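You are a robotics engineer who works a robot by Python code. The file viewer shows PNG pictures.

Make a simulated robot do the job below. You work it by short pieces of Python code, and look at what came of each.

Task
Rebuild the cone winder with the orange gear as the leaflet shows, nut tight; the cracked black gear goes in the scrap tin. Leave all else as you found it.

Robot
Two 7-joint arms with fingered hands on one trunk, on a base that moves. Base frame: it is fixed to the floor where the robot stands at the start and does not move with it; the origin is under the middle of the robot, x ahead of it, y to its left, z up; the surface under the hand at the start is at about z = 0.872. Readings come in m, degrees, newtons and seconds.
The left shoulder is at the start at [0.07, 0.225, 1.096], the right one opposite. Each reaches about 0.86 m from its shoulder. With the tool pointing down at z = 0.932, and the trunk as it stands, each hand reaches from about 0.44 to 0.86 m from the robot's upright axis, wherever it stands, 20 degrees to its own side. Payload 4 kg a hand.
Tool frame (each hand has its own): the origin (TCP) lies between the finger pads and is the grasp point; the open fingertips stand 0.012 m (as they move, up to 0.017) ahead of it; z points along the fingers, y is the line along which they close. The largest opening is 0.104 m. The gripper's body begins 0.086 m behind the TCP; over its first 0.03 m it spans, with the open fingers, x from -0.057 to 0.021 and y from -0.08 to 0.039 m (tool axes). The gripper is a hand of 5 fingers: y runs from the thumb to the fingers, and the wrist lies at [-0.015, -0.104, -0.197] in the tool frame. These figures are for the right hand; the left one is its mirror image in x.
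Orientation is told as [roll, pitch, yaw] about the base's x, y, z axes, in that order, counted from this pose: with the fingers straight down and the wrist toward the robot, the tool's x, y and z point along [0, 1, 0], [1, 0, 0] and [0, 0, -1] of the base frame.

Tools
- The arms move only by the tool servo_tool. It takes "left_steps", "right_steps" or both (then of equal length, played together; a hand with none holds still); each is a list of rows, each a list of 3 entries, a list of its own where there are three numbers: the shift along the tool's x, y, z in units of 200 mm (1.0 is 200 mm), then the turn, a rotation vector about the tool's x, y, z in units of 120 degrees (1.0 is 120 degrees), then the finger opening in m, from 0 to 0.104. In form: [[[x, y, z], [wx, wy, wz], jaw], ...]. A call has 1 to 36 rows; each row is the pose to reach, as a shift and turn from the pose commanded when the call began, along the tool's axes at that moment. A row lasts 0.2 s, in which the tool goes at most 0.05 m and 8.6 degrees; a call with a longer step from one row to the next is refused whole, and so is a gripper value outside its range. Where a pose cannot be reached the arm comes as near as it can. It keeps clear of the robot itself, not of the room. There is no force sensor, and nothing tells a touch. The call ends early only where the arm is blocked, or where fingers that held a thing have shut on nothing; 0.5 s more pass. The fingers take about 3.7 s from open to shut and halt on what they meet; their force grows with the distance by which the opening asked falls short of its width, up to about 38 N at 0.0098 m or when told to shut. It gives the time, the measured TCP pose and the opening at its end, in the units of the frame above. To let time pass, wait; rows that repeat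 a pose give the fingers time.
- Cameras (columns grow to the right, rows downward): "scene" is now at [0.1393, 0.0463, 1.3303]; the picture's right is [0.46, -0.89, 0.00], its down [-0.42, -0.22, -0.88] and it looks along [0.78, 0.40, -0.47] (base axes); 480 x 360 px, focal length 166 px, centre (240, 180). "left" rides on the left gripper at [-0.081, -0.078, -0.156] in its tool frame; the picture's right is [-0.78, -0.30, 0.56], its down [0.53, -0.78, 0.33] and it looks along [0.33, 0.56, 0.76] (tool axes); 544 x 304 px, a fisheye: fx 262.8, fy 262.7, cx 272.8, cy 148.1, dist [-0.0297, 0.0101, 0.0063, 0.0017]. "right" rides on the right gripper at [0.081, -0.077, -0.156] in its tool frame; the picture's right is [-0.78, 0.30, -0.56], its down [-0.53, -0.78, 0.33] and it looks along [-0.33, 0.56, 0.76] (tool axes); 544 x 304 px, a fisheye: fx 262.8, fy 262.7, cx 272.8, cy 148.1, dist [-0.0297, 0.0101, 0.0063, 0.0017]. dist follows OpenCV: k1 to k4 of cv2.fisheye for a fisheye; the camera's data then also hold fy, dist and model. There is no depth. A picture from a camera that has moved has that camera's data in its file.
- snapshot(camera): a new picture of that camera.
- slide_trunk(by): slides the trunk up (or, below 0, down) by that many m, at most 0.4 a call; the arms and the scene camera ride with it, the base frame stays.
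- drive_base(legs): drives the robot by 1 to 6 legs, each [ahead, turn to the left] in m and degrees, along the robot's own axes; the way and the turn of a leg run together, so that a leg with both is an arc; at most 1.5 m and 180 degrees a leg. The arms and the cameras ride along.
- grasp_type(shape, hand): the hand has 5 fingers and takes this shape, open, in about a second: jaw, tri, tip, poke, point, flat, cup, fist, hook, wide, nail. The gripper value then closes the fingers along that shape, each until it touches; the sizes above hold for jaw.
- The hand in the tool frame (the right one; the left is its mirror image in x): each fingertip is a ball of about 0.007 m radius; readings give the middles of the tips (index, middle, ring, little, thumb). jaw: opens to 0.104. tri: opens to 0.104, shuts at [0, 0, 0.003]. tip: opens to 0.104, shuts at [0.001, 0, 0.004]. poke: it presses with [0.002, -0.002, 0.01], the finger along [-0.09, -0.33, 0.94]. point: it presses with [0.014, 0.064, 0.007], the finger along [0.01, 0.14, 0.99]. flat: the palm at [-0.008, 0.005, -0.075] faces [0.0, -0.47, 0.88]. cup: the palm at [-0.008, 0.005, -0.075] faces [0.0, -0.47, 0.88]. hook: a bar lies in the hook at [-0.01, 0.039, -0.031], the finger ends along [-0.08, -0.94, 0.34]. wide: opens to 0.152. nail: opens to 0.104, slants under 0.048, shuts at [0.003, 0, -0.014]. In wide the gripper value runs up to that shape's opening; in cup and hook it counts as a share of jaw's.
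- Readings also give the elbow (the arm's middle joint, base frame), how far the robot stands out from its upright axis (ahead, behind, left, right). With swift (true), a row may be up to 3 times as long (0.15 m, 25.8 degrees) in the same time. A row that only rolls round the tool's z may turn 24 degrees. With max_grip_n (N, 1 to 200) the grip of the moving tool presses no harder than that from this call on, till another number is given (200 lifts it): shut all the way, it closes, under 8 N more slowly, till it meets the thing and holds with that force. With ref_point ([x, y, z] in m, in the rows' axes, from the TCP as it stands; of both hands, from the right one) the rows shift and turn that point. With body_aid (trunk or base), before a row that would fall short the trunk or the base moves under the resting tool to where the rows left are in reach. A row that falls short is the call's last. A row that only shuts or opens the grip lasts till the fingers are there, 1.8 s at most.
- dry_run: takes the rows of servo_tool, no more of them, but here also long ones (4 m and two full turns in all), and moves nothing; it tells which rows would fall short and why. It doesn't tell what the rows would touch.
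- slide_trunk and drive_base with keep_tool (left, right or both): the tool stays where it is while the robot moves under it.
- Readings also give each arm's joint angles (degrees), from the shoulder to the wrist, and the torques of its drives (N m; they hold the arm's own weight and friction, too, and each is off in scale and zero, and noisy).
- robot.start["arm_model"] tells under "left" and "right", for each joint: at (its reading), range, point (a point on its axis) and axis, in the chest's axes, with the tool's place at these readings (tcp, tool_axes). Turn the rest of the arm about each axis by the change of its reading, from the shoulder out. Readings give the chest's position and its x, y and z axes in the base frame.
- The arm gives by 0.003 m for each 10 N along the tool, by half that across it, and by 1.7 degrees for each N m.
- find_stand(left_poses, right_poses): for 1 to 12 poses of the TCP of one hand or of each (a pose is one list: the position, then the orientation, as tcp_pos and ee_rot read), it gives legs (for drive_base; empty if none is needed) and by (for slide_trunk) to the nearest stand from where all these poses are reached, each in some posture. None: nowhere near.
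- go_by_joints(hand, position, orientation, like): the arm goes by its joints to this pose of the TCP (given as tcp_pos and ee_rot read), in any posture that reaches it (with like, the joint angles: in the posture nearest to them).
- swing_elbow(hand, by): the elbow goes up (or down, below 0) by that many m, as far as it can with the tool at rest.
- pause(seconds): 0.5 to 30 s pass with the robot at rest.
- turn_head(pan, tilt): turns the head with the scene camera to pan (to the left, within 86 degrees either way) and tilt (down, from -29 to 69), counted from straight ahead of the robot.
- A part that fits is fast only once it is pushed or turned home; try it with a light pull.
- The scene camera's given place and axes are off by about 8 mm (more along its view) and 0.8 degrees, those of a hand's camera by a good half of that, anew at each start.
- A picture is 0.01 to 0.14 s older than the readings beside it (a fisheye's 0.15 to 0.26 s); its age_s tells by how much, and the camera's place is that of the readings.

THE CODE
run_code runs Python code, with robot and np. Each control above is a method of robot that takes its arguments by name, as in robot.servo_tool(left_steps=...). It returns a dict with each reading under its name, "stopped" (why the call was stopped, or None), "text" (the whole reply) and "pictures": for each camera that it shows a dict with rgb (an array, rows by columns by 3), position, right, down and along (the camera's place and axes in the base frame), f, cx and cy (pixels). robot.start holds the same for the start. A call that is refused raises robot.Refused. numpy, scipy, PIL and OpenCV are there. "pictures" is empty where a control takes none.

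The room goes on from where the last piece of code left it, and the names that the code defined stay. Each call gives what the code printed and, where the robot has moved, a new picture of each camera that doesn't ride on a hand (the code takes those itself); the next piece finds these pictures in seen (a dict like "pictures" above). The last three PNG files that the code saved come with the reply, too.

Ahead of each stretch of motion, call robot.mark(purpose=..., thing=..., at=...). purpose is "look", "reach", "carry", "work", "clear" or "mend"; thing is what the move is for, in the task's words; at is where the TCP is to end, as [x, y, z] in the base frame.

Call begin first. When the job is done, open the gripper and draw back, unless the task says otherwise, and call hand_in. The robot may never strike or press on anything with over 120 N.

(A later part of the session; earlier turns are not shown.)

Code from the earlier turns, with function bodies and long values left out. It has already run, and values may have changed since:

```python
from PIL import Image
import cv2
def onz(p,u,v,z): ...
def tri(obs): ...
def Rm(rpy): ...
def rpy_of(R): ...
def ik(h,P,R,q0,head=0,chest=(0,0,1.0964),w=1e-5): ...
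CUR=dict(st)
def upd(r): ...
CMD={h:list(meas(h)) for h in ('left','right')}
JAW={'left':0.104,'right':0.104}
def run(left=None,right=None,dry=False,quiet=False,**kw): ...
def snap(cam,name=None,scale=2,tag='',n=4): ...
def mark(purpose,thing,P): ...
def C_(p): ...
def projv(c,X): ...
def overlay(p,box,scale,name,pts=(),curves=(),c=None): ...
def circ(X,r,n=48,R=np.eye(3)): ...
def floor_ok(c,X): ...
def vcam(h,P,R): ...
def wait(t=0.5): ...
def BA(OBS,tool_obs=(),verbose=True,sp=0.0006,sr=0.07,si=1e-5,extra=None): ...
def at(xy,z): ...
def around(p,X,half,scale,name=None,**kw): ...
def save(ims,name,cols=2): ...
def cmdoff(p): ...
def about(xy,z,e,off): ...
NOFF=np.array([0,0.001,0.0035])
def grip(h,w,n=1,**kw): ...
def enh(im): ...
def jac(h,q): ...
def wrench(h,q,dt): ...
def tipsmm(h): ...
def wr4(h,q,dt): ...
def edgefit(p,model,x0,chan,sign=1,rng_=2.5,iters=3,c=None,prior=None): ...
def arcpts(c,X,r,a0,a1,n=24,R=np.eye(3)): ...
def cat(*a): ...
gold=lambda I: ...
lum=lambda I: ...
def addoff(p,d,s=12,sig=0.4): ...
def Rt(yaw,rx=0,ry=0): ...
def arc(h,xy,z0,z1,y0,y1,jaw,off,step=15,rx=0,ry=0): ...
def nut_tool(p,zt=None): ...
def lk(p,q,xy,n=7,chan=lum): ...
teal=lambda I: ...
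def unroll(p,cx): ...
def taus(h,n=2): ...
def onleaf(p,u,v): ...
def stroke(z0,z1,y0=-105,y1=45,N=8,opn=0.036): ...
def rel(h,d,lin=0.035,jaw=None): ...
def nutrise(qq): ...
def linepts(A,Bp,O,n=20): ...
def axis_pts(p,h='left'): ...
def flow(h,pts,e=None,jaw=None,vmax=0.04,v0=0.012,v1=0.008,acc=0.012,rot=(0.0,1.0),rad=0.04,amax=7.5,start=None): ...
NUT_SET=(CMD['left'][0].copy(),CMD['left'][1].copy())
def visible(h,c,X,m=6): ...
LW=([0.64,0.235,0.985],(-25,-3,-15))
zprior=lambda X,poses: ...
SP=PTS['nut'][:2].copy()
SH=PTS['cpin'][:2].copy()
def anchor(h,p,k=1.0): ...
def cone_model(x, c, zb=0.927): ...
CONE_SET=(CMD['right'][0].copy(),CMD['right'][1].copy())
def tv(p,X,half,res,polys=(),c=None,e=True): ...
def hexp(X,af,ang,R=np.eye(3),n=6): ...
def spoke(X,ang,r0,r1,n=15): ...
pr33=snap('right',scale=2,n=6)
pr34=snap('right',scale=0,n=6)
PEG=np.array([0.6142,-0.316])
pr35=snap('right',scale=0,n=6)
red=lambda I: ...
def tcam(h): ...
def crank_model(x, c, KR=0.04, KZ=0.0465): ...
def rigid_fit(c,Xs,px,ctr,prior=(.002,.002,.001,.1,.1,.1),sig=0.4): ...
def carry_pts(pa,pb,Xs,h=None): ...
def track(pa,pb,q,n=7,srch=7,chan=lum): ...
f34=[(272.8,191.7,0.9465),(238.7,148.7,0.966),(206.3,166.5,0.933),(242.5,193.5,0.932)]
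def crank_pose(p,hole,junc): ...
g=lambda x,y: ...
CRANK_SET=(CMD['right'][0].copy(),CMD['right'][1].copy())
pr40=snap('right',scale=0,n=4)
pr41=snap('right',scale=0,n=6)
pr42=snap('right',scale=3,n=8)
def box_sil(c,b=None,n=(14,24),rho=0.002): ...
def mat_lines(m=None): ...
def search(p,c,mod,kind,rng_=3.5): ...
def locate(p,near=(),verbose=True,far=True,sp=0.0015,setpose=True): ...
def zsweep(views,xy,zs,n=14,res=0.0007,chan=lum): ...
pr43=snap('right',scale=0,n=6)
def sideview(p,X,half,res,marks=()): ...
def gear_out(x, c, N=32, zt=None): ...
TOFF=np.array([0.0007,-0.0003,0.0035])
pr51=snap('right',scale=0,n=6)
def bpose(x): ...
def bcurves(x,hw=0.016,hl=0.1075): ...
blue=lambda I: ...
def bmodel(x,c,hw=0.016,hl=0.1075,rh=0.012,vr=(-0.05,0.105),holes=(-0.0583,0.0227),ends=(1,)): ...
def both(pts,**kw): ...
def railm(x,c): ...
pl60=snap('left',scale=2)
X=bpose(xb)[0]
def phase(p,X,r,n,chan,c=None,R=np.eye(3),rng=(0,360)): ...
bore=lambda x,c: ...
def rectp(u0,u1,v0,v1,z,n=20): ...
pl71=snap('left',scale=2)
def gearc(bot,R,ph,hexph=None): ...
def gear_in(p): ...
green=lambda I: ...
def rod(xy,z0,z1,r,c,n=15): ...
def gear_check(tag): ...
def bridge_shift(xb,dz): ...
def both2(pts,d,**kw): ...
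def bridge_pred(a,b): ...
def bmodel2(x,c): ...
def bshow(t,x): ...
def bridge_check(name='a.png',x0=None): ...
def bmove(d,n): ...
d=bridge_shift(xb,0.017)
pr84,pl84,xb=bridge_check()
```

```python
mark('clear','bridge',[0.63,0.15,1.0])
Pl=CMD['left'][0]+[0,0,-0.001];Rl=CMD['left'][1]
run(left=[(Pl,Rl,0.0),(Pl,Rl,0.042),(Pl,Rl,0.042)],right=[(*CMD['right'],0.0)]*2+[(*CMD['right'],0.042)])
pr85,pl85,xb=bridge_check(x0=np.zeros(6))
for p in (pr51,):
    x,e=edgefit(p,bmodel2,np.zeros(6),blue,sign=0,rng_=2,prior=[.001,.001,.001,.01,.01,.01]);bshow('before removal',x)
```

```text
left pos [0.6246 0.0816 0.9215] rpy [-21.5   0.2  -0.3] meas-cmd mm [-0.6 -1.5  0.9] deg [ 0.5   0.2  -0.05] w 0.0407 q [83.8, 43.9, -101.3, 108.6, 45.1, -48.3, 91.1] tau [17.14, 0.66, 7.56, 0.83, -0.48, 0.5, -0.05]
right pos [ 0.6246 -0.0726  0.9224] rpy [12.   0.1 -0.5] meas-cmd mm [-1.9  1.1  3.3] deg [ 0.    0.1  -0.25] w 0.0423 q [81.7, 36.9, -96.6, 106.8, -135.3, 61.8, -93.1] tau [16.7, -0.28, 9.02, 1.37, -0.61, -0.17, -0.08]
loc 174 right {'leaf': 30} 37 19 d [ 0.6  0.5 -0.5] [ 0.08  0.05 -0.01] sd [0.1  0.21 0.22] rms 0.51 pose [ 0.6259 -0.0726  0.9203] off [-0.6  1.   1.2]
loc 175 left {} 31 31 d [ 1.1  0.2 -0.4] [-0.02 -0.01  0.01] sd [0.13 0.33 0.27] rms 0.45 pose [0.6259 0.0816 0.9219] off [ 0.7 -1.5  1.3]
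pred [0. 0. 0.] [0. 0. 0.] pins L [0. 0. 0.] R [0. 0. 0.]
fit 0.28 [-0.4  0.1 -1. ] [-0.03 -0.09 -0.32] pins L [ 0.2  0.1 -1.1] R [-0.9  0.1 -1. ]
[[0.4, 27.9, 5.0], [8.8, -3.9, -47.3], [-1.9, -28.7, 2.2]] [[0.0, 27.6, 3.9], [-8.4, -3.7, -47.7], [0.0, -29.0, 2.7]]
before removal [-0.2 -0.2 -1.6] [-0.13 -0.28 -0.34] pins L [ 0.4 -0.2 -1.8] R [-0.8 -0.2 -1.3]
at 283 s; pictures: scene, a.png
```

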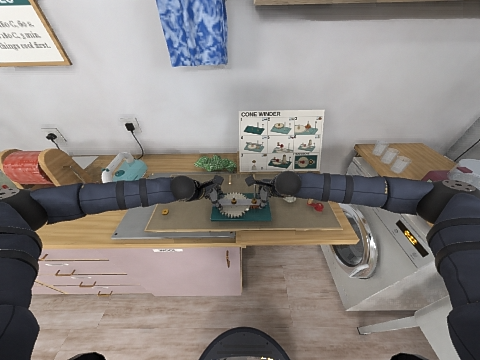

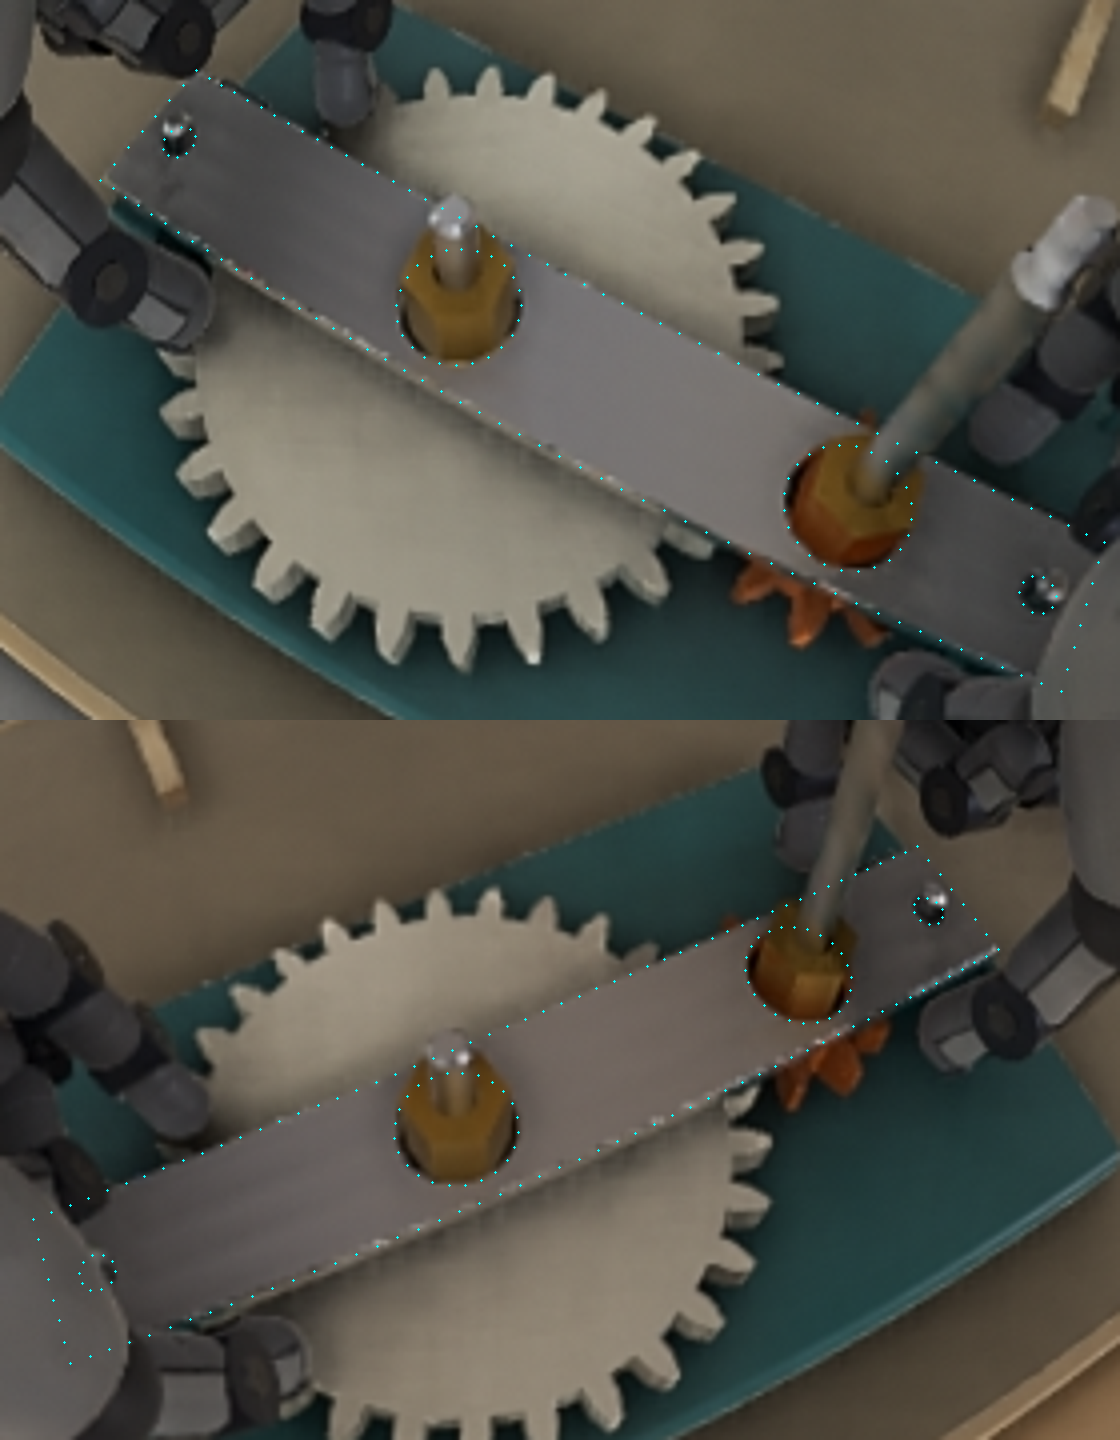

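```python
print(CRANK_SET,CONE_SET,NUT_SET,TOFF,PEG,NOFF)
ql=np.array(CUR['left_joint angles'])
for P,e in [LW,([0.62,0.22,0.99],(-25,-10,-30)),([0.62,0.24,0.96],(-25,-12,-30)),([0.61,0.26,0.95],(-25,-12,-25)),([0.61,0.26,0.95],(-30,-12,-15))]:
    c=vcam('left',np.array(P),Rm(e));print(P,e,c['position'],np.round(projv(c,np.array([at(SP,1.1),at(SP,1.01),at(SP,0.91),at(SH,0.97),at(SH,0.92),[0.602,0.31,0.89]]))).tolist(),ik('left',P,Rm(e),ql,0,(0.0615,0,1.206)))
print(f34, [ (p['id'],p.get('pose',(None,))[0],np.round(rpy_of(p['cmd']['right'][1]),1),p['right_width'] if 'right_width' in p else None) for p in (pr33,pr34,pr35,pr41)])
save([np.array(Image.fromarray(p['rgb']).resize((816,456))) for p in (pr33,pr34,pr40,pr41)],'a.png',2)
```

```text
(array([ 0.6134, -0.3158,  0.8977]), array([[ 0.342 ,  0.9397,  0.    ],
       [ 0.9397, -0.342 ,  0.    ],
       [-0.    , -0.    , -1.    ]])) (array([ 0.67  , -0.205 ,  0.9395]), array([[ 0.1736,  0.9848, -0.    ],
       [ 0.9848, -0.1736, -0.    ],
       [-0.    , -0.    , -1.    ]])) (array([0.6   , 0.31  , 0.8892]), array([[ 0.1736,  0.9848,  0.    ],
       [ 0.9848, -0.1736,  0.    ],
       [ 0.    ,  0.    , -1.    ]])) [ 0.0007 -0.0003  0.0035] [ 0.6142 -0.316 ] [0.     0.001  0.0035]
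[0.64, 0.235, 0.985] (-25, -3, -15) [0.5467 0.2475 1.1594] [[495.0, -31.0], [475.0, 41.0], [454.0, 100.0], [436.0, 93.0], [425.0, 123.0], [244.0, 294.0]] (array([ 78.14  ,  64.5558, -84.1298,  98.5819,  94.155 , -40.4786,
        22.0264]), np.float64(8.646537776021119e-06))
[0.62, 0.22, 0.99] (-25, -10, -30) [0.5153 0.2665 1.1517] [[403.0, -39.0], [403.0, 28.0], [400.0, 88.0], [378.0, 81.0], [376.0, 113.0], [241.0, 310.0]] (array([ 65.5008,  64.6041, -69.382 ,  97.7958, 107.566 , -43.1583,
        -4.5516]), np.float64(1.053972352746553e-05))
[0.62, 0.24, 0.96] (-25, -12, -30) [0.5105 0.2893 1.1177] [[404.0, -60.0], [408.0, 6.0], [406.0, 69.0], [385.0, 55.0], [385.0, 89.0], [245.0, 293.0]] (array([ 58.8268,  65.7305, -66.6379,  95.289 , 112.2585, -40.1482,
       -14.1941]), np.float64(1.2477183638482834e-05))
[0.61, 0.26, 0.95] (-25, -12, -25) [0.4966 0.2996 1.1077] [[421.0, -67.0], [424.0, -2.0], [421.0, 61.0], [399.0, 43.0], [398.0, 78.0], [246.0, 266.0]] (array([ 57.8789,  70.2737, -69.1854,  98.6436, 111.2697, -34.4196,
       -11.0906]), np.float64(1.4154909884033676e-05))
[0.61, 0.26, 0.95] (-30, -12, -15) [0.4954 0.2944 1.108 ] [[465.0, -42.0], [457.0, 24.0], [445.0, 87.0], [425.0, 66.0], [419.0, 100.0], [234.0, 261.0]] (array([ 60.1449,  72.9901, -75.0186, 102.3774, 106.9951, -25.5546,
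         2.0168]), np.float64(1.7184249965462703e-05))
[(272.8, 191.7, 0.9465), (238.7, 148.7, 0.966), (206.3, 166.5, 0.933), (242.5, 193.5, 0.932)] [(83, array([0.6233, 0.0314, 0.9622]), array([  0.,   0., -47.]), None), (85, array([0.6231, 0.0292, 0.9348]), array([  0.,   0., -47.]), None), (87, array([0.6227, 0.03  , 0.9683]), array([  0.,   0., -47.]), None), (95, None, array([  0.,   0., -20.]), None)]
at 283 s; pictures: a.png
```

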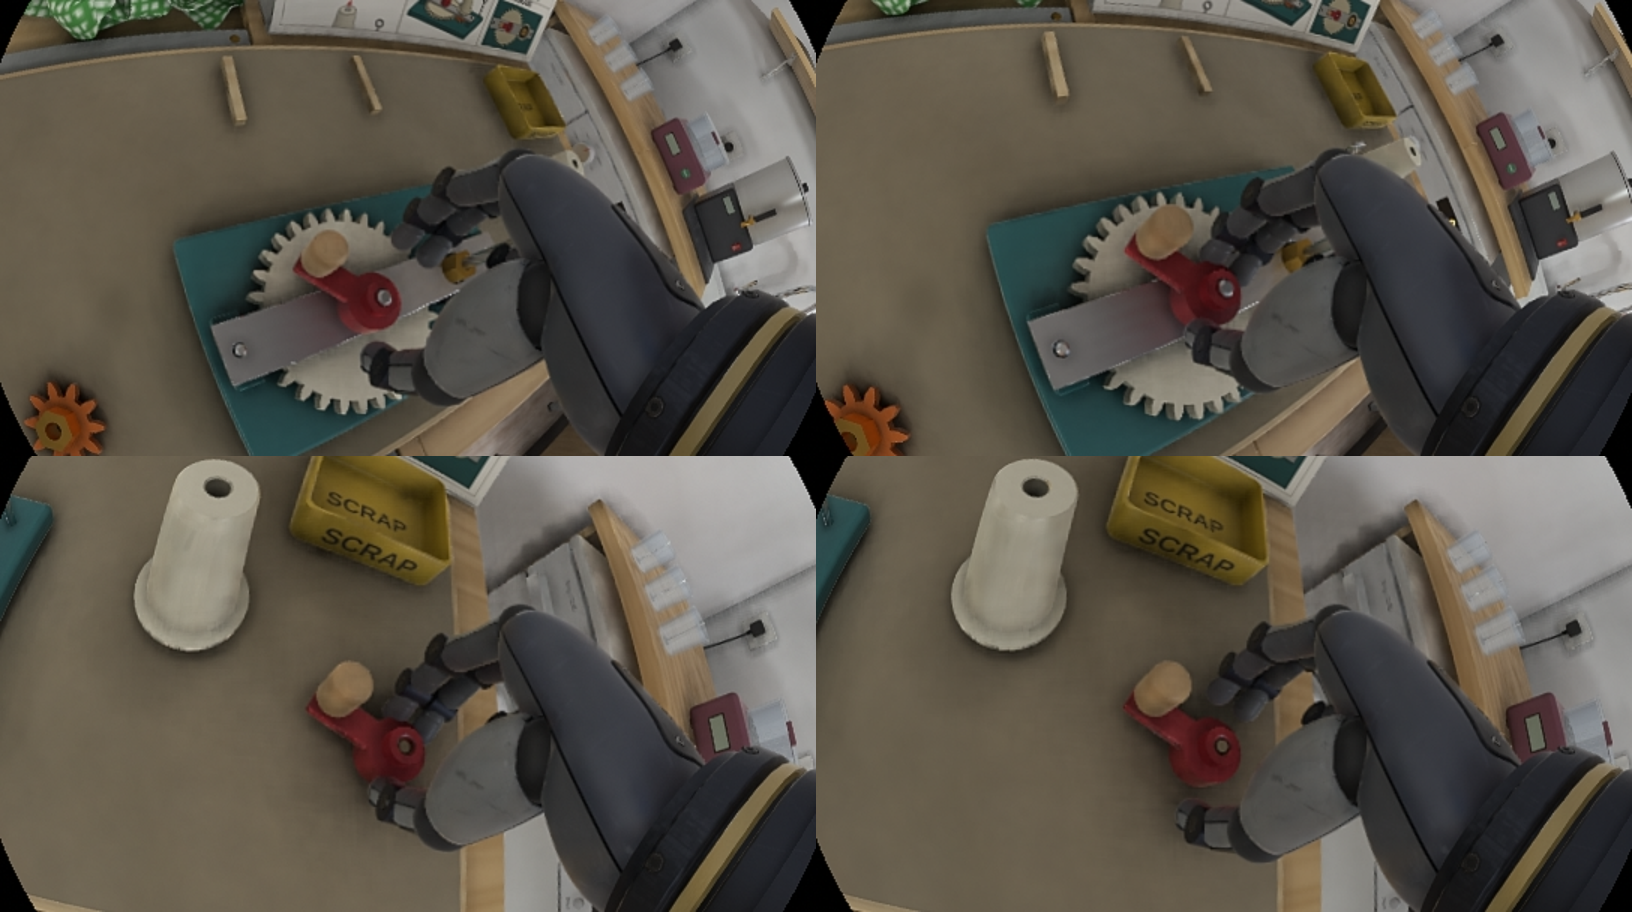

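```python
XC=[onz(C_(pr34),*f) for f in f34];print(XC)
LW2=([0.63,0.22,0.995],(-30,-10,-15))
GC=CRANK_SET[0].copy()
mark('reach','crank',GC)
anchor('left',pl85,0.5);anchor('right',pr85,0.5)
P=CMD['left'][0];a=flow('left',[P+[0,0.003,0.055],LW2[0]],LW2[1],vmax=0.026,v0=0.008,rot=(0.25,1),acc=0.006)
P=CMD['right'][0];b=flow('right',[P+[-0.003,0,0.04],[0.598,-0.10,1.0],[0.598,-0.28,1.0],GC+[0,0,0.075]],(0,0,-20),0.052,vmax=0.032,v0=0.008,rot=(0.3,0.95),rad=0.035,acc=0.007)
print(len(a),len(b));run(left=a,right=b)
upd(robot.grasp_type(shape='tri',hand='right'));JAW['right']=0.104
pr86=snap('right',scale=2);locate(pr86);pl86=snap('left',scale=2);locate(pl86)
```

```text
[array([0.6253, 0.0311, 0.9465]), array([0.6563, 0.0568, 0.966 ]), array([0.6571, 0.0651, 0.933 ]), array([0.6318, 0.0456, 0.932 ])]
10 13
left pos [0.6288 0.2183 0.9976] rpy [-29.6  -9.8 -15. ] meas-cmd mm [-1.2 -1.7  2.6] deg [0.43 0.09 0.07] w 0.0407 q [88.4, 68.6, -100.0, 104.0, 101.5, -25.7, 18.7] tau [14.16, -0.03, 7.9, 0.28, 0.11, 1.0, -0.02]
right pos [ 0.6102 -0.3169  0.9728] rpy [  0.3   0.2 -20.1] meas-cmd mm [-3.2 -1.1  0.1] deg [ 0.35  0.09 -0.1 ] w 0.051 q [89.7, 63.8, -96.7, 113.0, -128.7, 72.2, -103.3] tau [13.48, -0.59, 8.75, 0.58, -0.78, -0.12, -0.03]
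loc 176 right {'leaf': 2} 6 22 d [0.9 0.2 0.1] [ 0.    0.03 -0.02] sd [0.22 0.33 0.33] rms 0.46 pose [ 0.6116 -0.3162  0.9724] off [-1.8 -0.4 -0.3]
loc 177 left {'leaf': 22, 'floo': 3} 48 45 d [-0.6 -0.6  0.6] [ 0.02 -0.02  0.01] sd [0.22 0.22 0.3 ] rms 0.5 pose [0.6288 0.2181 0.9974] off [-1.2 -1.9  2.4]
at 288 s; pictures: scene, right.png, left.png
```

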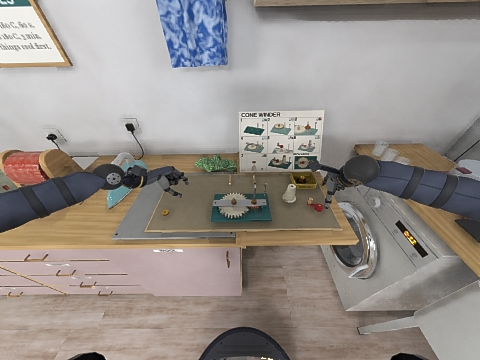

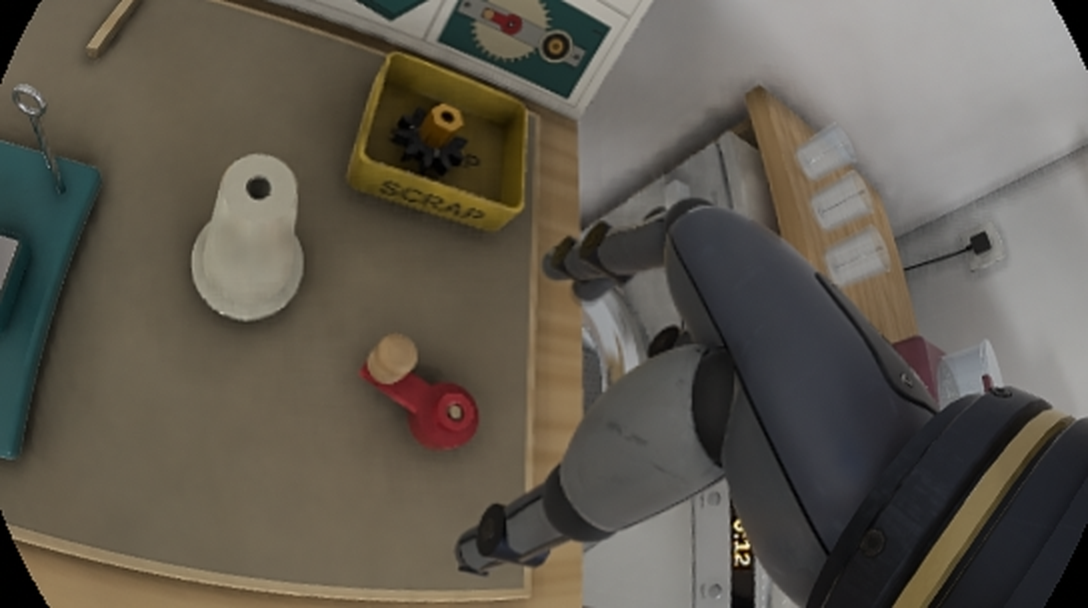

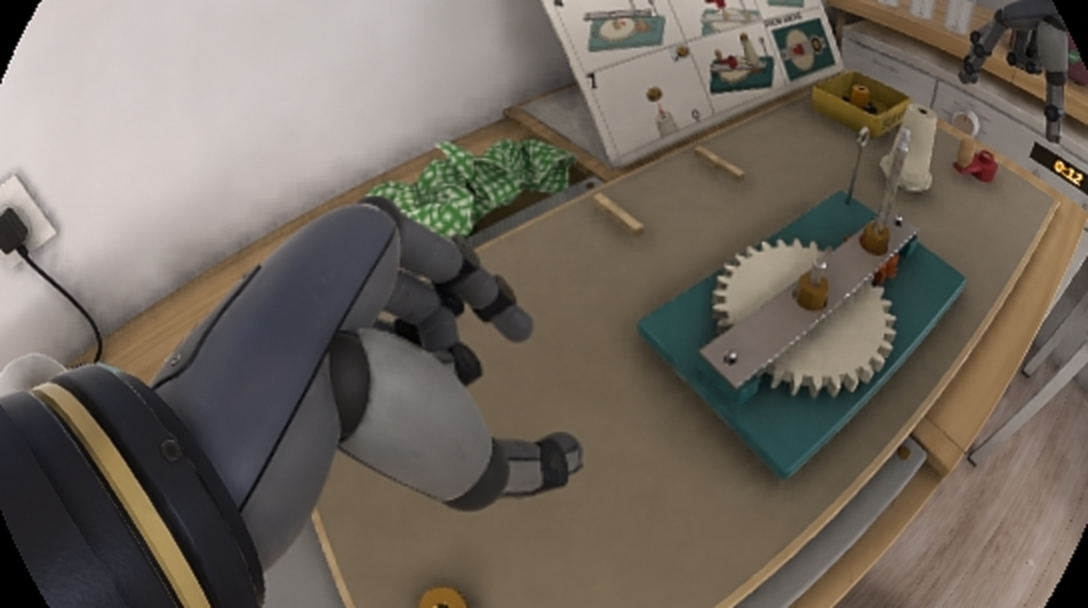

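```python
def crankm(x,c,z,hw=0.0072):
    a=np.radians(x[2]*1000);d=np.array([np.cos(a),np.sin(a),0]);s=np.array([-d[1],d[0],0]);O=at(x[:2],z)
    return O,d,s
def crankc(xy,dz,ang,R=np.eye(3)):
    a=np.radians(ang);d=np.array([np.cos(a),np.sin(a),0]);s=np.array([-d[1],d[0],0]);O=at(xy,0.932+dz);T=lambda Q:O+np.atleast_2d(Q)@R.T
    return [T(np.linspace(d*.016+k*s*.007,d*.046+k*s*.007,12)) for k in (-1,1)]+[T(circ(d*.040+[0,0,.034],.008,16)),T(circ([0,0,.0145],.0045,12)),T(circ([0,0,-.013],.016,24))]
locate(pr41)
PG=np.array([0.6148,-0.3148])
ims=[around(pr33,at(SH,0.94)+[.012,.012,0],45,6,curves=crankc(SH,0,42)),around(pr34,at(SH,0.94)+[.012,.012,0],45,6,curves=crankc(SH,0,42)),around(pr86,at(PG,0.905)+[.005,.018,0],45,6,curves=crankc(PG,-0.037,70)),around(pr41,at(PG,0.905)+[.005,.018,0],45,6,curves=crankc(PG,-0.037,70))]
ims+=[cv2.resize(tv(p,at(c_,0.930),0.018,0.00007,[hexp(at(c_,0.93),.0183,an,n=4)]),(540,540)) for p,c_,an in ((pr85,SH,11),(pr85,SP,4))]
save(ims,'a.png',3)
for p in (pr85,pl85,pr34,pr33): print('big',phase(p,at(SH,0.9105),[.059,.061],30,green,rng=(-48,48)),phase(p,at(SH,0.9105),[.059,.061],30,green,rng=(144,216)))
```

```text
loc 95 right {} 4 4 d [0.3 0.6 0.9] [-0.01  0.    0.02] sd [0.39 0.28 0.32] rms 0.4 pose [ 0.6143 -0.3157  0.8982] off [0.9 0.1 0.5]
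big (3.68, 56.5) (5.21, 63.6)
big (3.94, 52.8) (4.05, 61.2)
big (5.47, 43.5) (4.59, 29.2)
big (5.46, 49.3) (4.5, 27.7)
at 288 s; pictures: a.png
```

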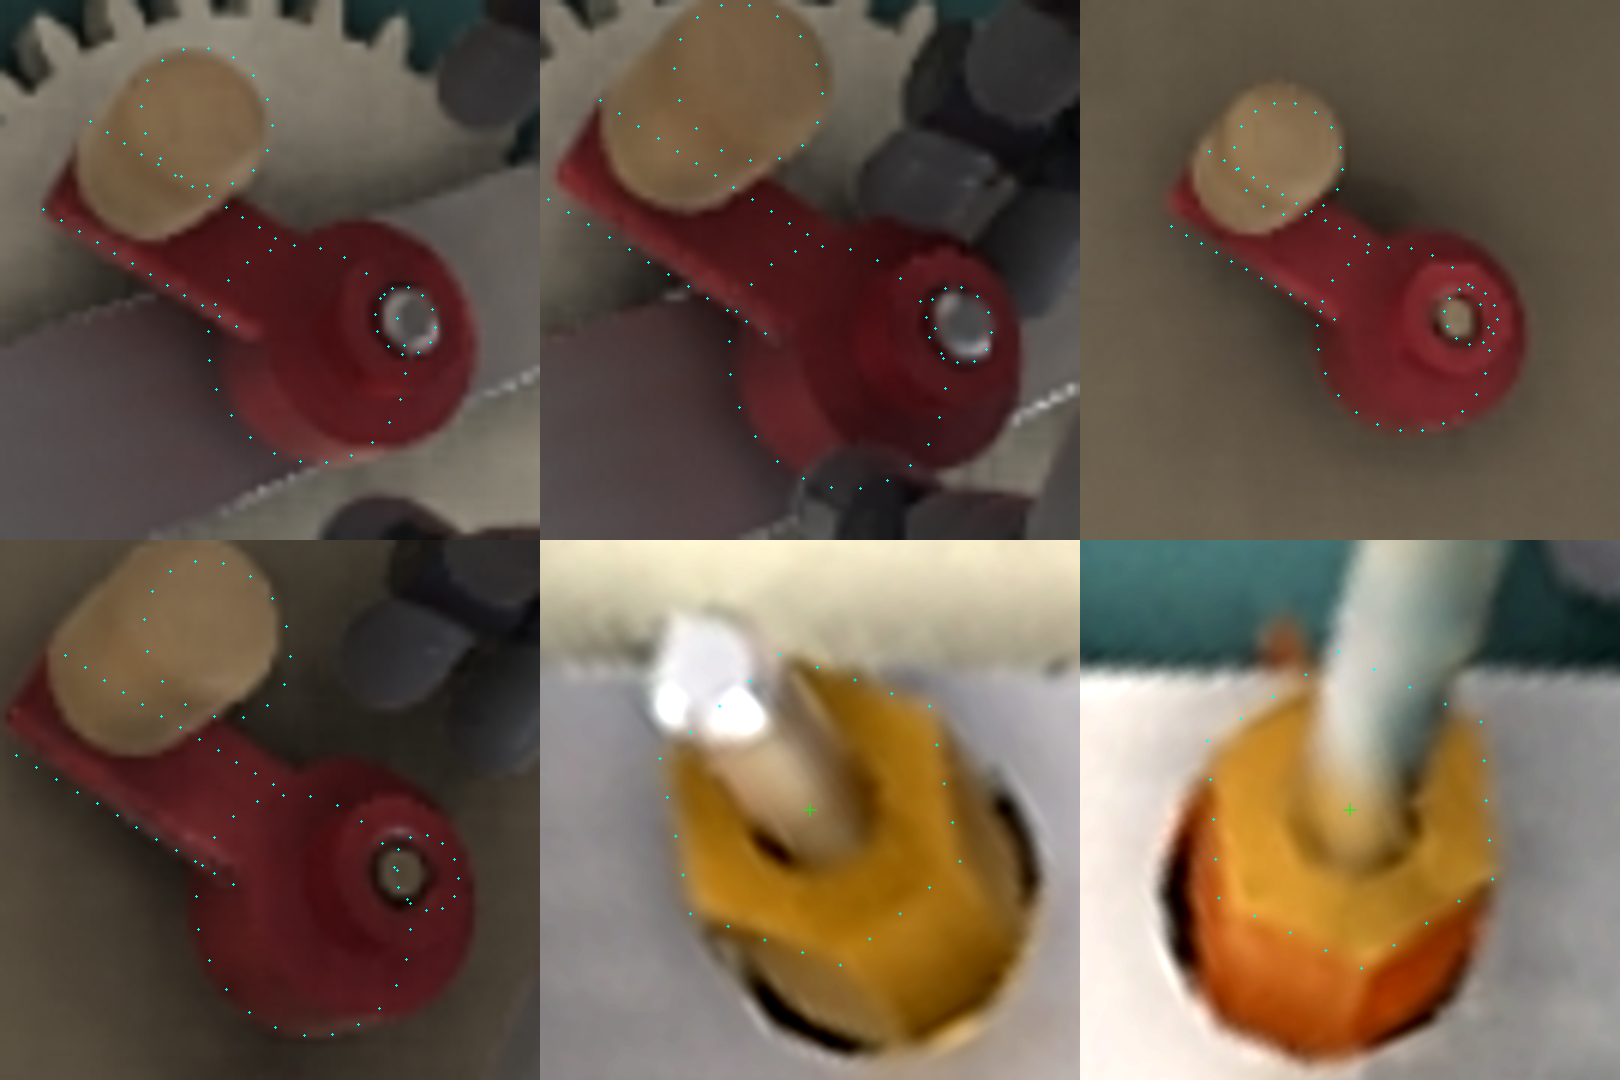

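```python
def px(p,X,half,scale,x,y):
    q=np.round(projv(C_(p),X)[0]).astype(int);return (C_(p),q[0]-half+(x+.5)/scale-.5,q[1]-half+(y+.5)/scale-.5)
Xa=at(PG,0.905)+[.005,.018,0];Xs_=at(SH,0.94)+[.012,.012,0]
print('hole',tri([px(pr86,Xa,45,6,1456-1080,318),px(pr41,Xa,45,6,400,873-540)]))
print('corner',tri([px(pr86,Xa,45,6,1168-1080,201),px(pr41,Xa,45,6,7,712-540)]))
for z in (0.9085,0.9095): print(z,onz(*px(pr86,Xa,45,6,1456-1080,318),z),onz(*px(pr41,Xa,45,6,400,873-540),z))
for z in (0.895,): print(z,onz(*px(pr86,Xa,45,6,1168-1080,201),z),onz(*px(pr41,Xa,45,6,7,712-540),z))
print('seated',onz(*px(pr33,Xs_,45,6,411,319),0.9465),onz(*px(pr33,Xs_,45,6,45,204),0.933),onz(*px(pr34,Xs_,45,6,963-540,325),0.9465),onz(*px(pr34,Xs_,45,6,559-540,171),0.933))
print(X if False else '')
save([around(p,at(PG,0.905)+[.005,.012,0],24,11,curves=crankc(PG,-0.037,70)) for p in (pl86,pl71,pl60)]+[cv2.resize(around(p,at(PG,0.905)+[.005,.012,0],48,5.5,curves=crankc(PG,-0.037,70)),(528,528)) for p in (pr40,pr42,pr43)],'a.png',3)
```

```text
hole (array([ 0.6151, -0.3139,  0.9055]), [array([-0.1, -0.3]), array([0.1, 0.4])])
corner (array([ 0.6277, -0.2674,  0.8967]), [array([-0.4, -0.5]), array([0.5, 0.7])])
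0.9085 [ 0.6142 -0.3127  0.9085] [ 0.6145 -0.3118  0.9085]
0.9095 [ 0.614  -0.3123  0.9095] [ 0.6142 -0.3112  0.9095]
0.895 [ 0.6277 -0.2682  0.895 ] [ 0.6287 -0.2676  0.895 ]
seated [0.6253 0.0305 0.9465] [0.6553 0.0673 0.933 ] [0.6252 0.0309 0.9465] [0.6574 0.0654 0.933 ]
at 288 s; pictures: a.png
```

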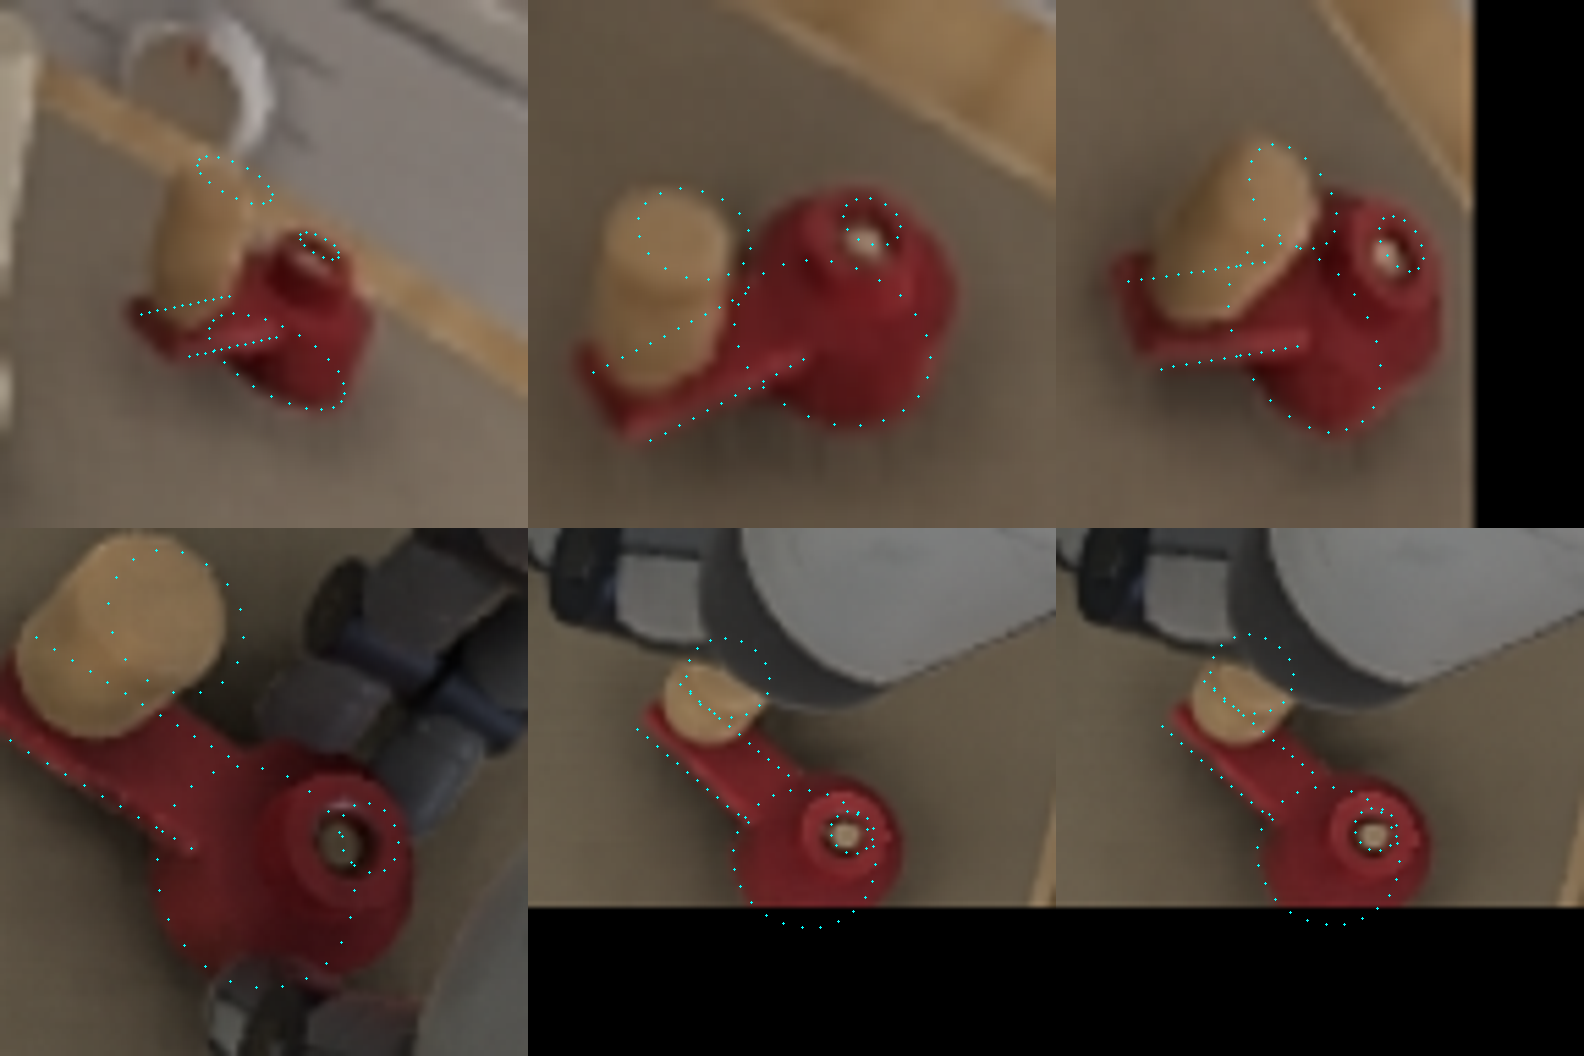

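```python
anchor('right',pr86)
GC=np.array([0.6146,-0.3156,0.8982])
b=flow('right',[GC+[0,0,0.001]],jaw=0.048,vmax=0.014,v0=0.008,v1=0.003,acc=0.004,rot=(0,0.8));print(len(b))
run(right=b);wait(0.5)
pr87=snap('right',scale=0);locate(pr87);print(tipsmm('right'))
q=projv(C_(pr41),[0.615,-0.3137,0.906])[0];print('vs release picture',track(pr41,pr87,q,12,8,red)[0]-q)
save([around(p,Xa,(70,60),5) for p in (pr41,pr87)],'a.png',2)
```

```text
7
right pos [ 0.6156 -0.3158  0.9012] rpy [  0.3   0.1 -20.1] meas-cmd mm [ 1.  -0.2  2. ] deg [ 0.32 -0.01 -0.1 ] w 0.047 q [84.3, 61.2, -102.3, 109.4, -136.7, 65.3, -97.1] tau [14.05, 0.5, 8.85, 1.08, -0.61, -0.11, -0.11]
loc 178 right {} 7 3 d [0.3 1.8 0.5] [-0.01 -0.01  0.01] sd [0.4  0.26 0.33] rms 0.45 pose [ 0.6157 -0.314   0.9013] off [1.1 1.6 2.1]
[[9.2, 30.9, 3.9], [-8.8, 31.2, 3.9], [-0.1, -31.6, 2.8]]
vs release picture [-0.35  3.35]
at 292 s; pictures: scene, a.png
```

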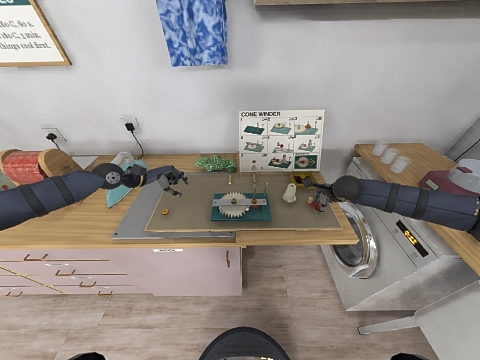

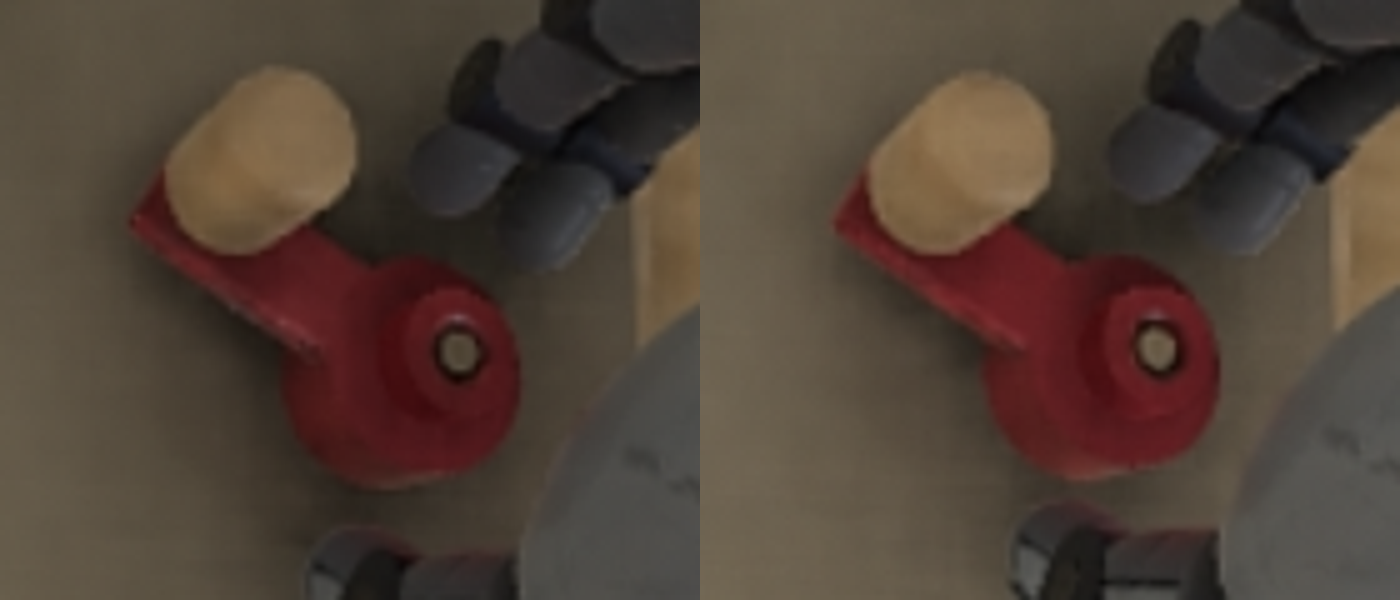

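```python
b=rel('right',[-0.001,-0.0008,-0.0038],lin=0.002);b+=[b[-1]]+[(b[-1][0],b[-1][1],0.0)]*2
run(right=b,max_grip_n=10);print(tipsmm('right'))
pr88=snap('right',scale=0);locate(pr88)
mark('carry','crank',[*SH,0.935])
run(right=flow('right',[CMD['right'][0]+[0,0,0.04]],vmax=0.012,v0=0.004,v1=0.01,acc=0.004),max_grip_n=10);wait(0.5)
pr89=snap('right',scale=0);locate(pr89);print(tipsmm('right'))
save([overlay(p,(185,120,325,250),5,None) for p in (pr34,pr88,pr89)],'a.png',3)
```

```text
right pos [ 0.6141 -0.3166  0.8974] rpy [  0.3   0.1 -20.1] meas-cmd mm [ 0.5 -0.2  2. ] deg [ 0.32 -0.01 -0.1 ] w 0.0259 q [83.8, 61.3, -102.4, 109.4, -137.3, 64.8, -96.9] tau [13.4, 0.06, 7.96, 1.18, -0.44, 0.07, -0.04]
[[9.6, 18.8, 4.4], [-9.5, 17.6, 2.7], [0.3, -21.3, 3.0]]
loc 179 right {} 6 3 d [-0.   1.4  1. ] [-0.01 -0.    0.02] sd [0.38 0.26 0.33] rms 0.41 pose [ 0.6148 -0.3154  0.8977] off [1.2 1.  2.3]
right pos [ 0.6148 -0.3163  0.9353] rpy [  0.3   0.1 -20.1] meas-cmd mm [ 1.2  0.1 -0.1] deg [ 0.32 -0.01 -0.1 ] w 0.0246 q [87.5, 62.6, -100.2, 111.4, -132.6, 68.5, -100.1] tau [14.7, -0.91, 8.7, 1.02, -0.66, 0.04, -0.12]
loc 180 right {} 9 6 d [-0.4  0.8 -0.1] [-0.    0.01  0.02] sd [0.29 0.31 0.47] rms 0.41 pose [ 0.6144 -0.3147  0.9352] off [ 0.8  1.7 -0.2]
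[[9.6, 18.8, 4.4], [-9.2, 17.6, 4.2], [0.3, -21.3, 3.0]]
at 297 s; pictures: scene
```

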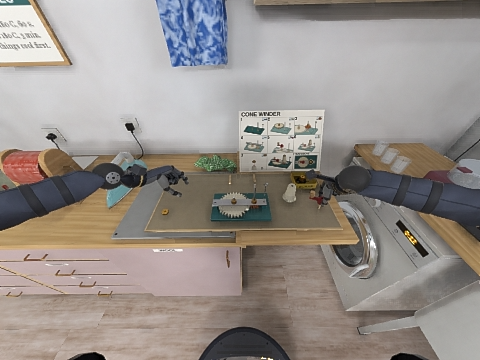

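```python
save([overlay(p,(185,120,325,250),4,None) for p in (pr34,pr88,pr89)],'c.png',3)
```

```text
at 297 s; pictures: c.png
```

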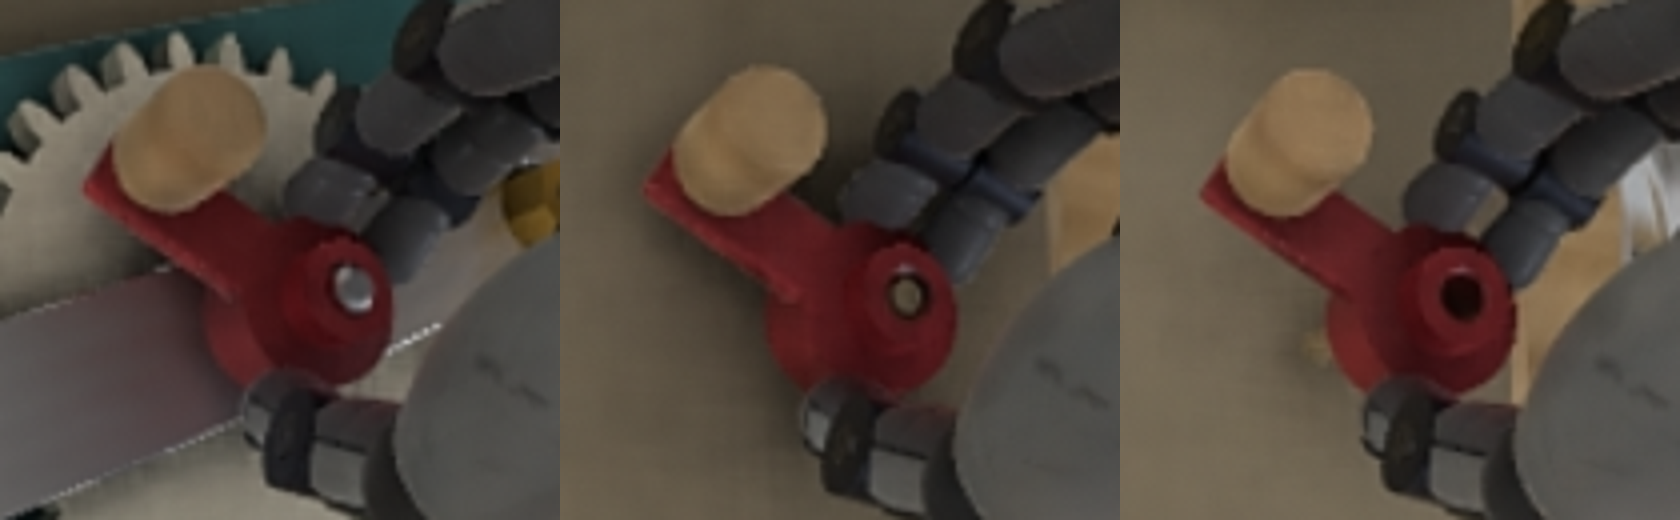

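```python
G=np.array([0.6232,0.0293,0.971])
P=CMD['right'][0]
b=flow('right',[P+[-0.004,0,0.06],[0.612,-0.16,1.048],G+[0,0,0.077],G],(0,0,-45.5),vmax=0.036,v0=0.012,v1=0.005,rot=(0.2,0.75),rad=0.035,acc=0.007);print(len(b))
run(right=b,max_grip_n=10);wait(0.6)
pr90=snap('right',scale=0);locate(pr90);pl90=snap('left',scale=0);locate(pl90);print(tipsmm('right'))
save([overlay(pr90,(185,115,325,255),5,None),around(pl90,at(SH,0.965)+[.01,.01,0],50,7)],'c.png',2)
```

```text
17
right pos [0.6263 0.0301 0.9731] rpy [ -0.1   0.1 -45.5] meas-cmd mm [3.1 0.8 2.1] deg [0.   0.14 0.  ] w 0.0247 q [94.7, -1.6, -102.6, 77.9, -113.1, 99.6, -56.2] tau [18.65, 0.23, 7.22, -0.41, -0.65, 0.44, -0.03]
loc 181 right {'leaf': 10} 23 20 d [-0.9 -0.6 -0.1] [-0.02 -0.    0.03] sd [0.18 0.18 0.34] rms 0.28 pose [0.6252 0.0297 0.9723] off [2.  0.4 1.3]
loc 182 left {'leaf': 21, 'floo': 2} 34 47 d [-1.  -0.8  1.2] [-0.   -0.05 -0.03] sd [0.23 0.24 0.33] rms 0.55 pose [0.6293 0.2183 0.9977] off [-0.7 -1.7  2.7]
[[9.6, 18.8, 4.4], [-9.2, 17.6, 4.2], [-0.5, -20.5, 3.1]]
at 302 s; pictures: scene, c.png
```

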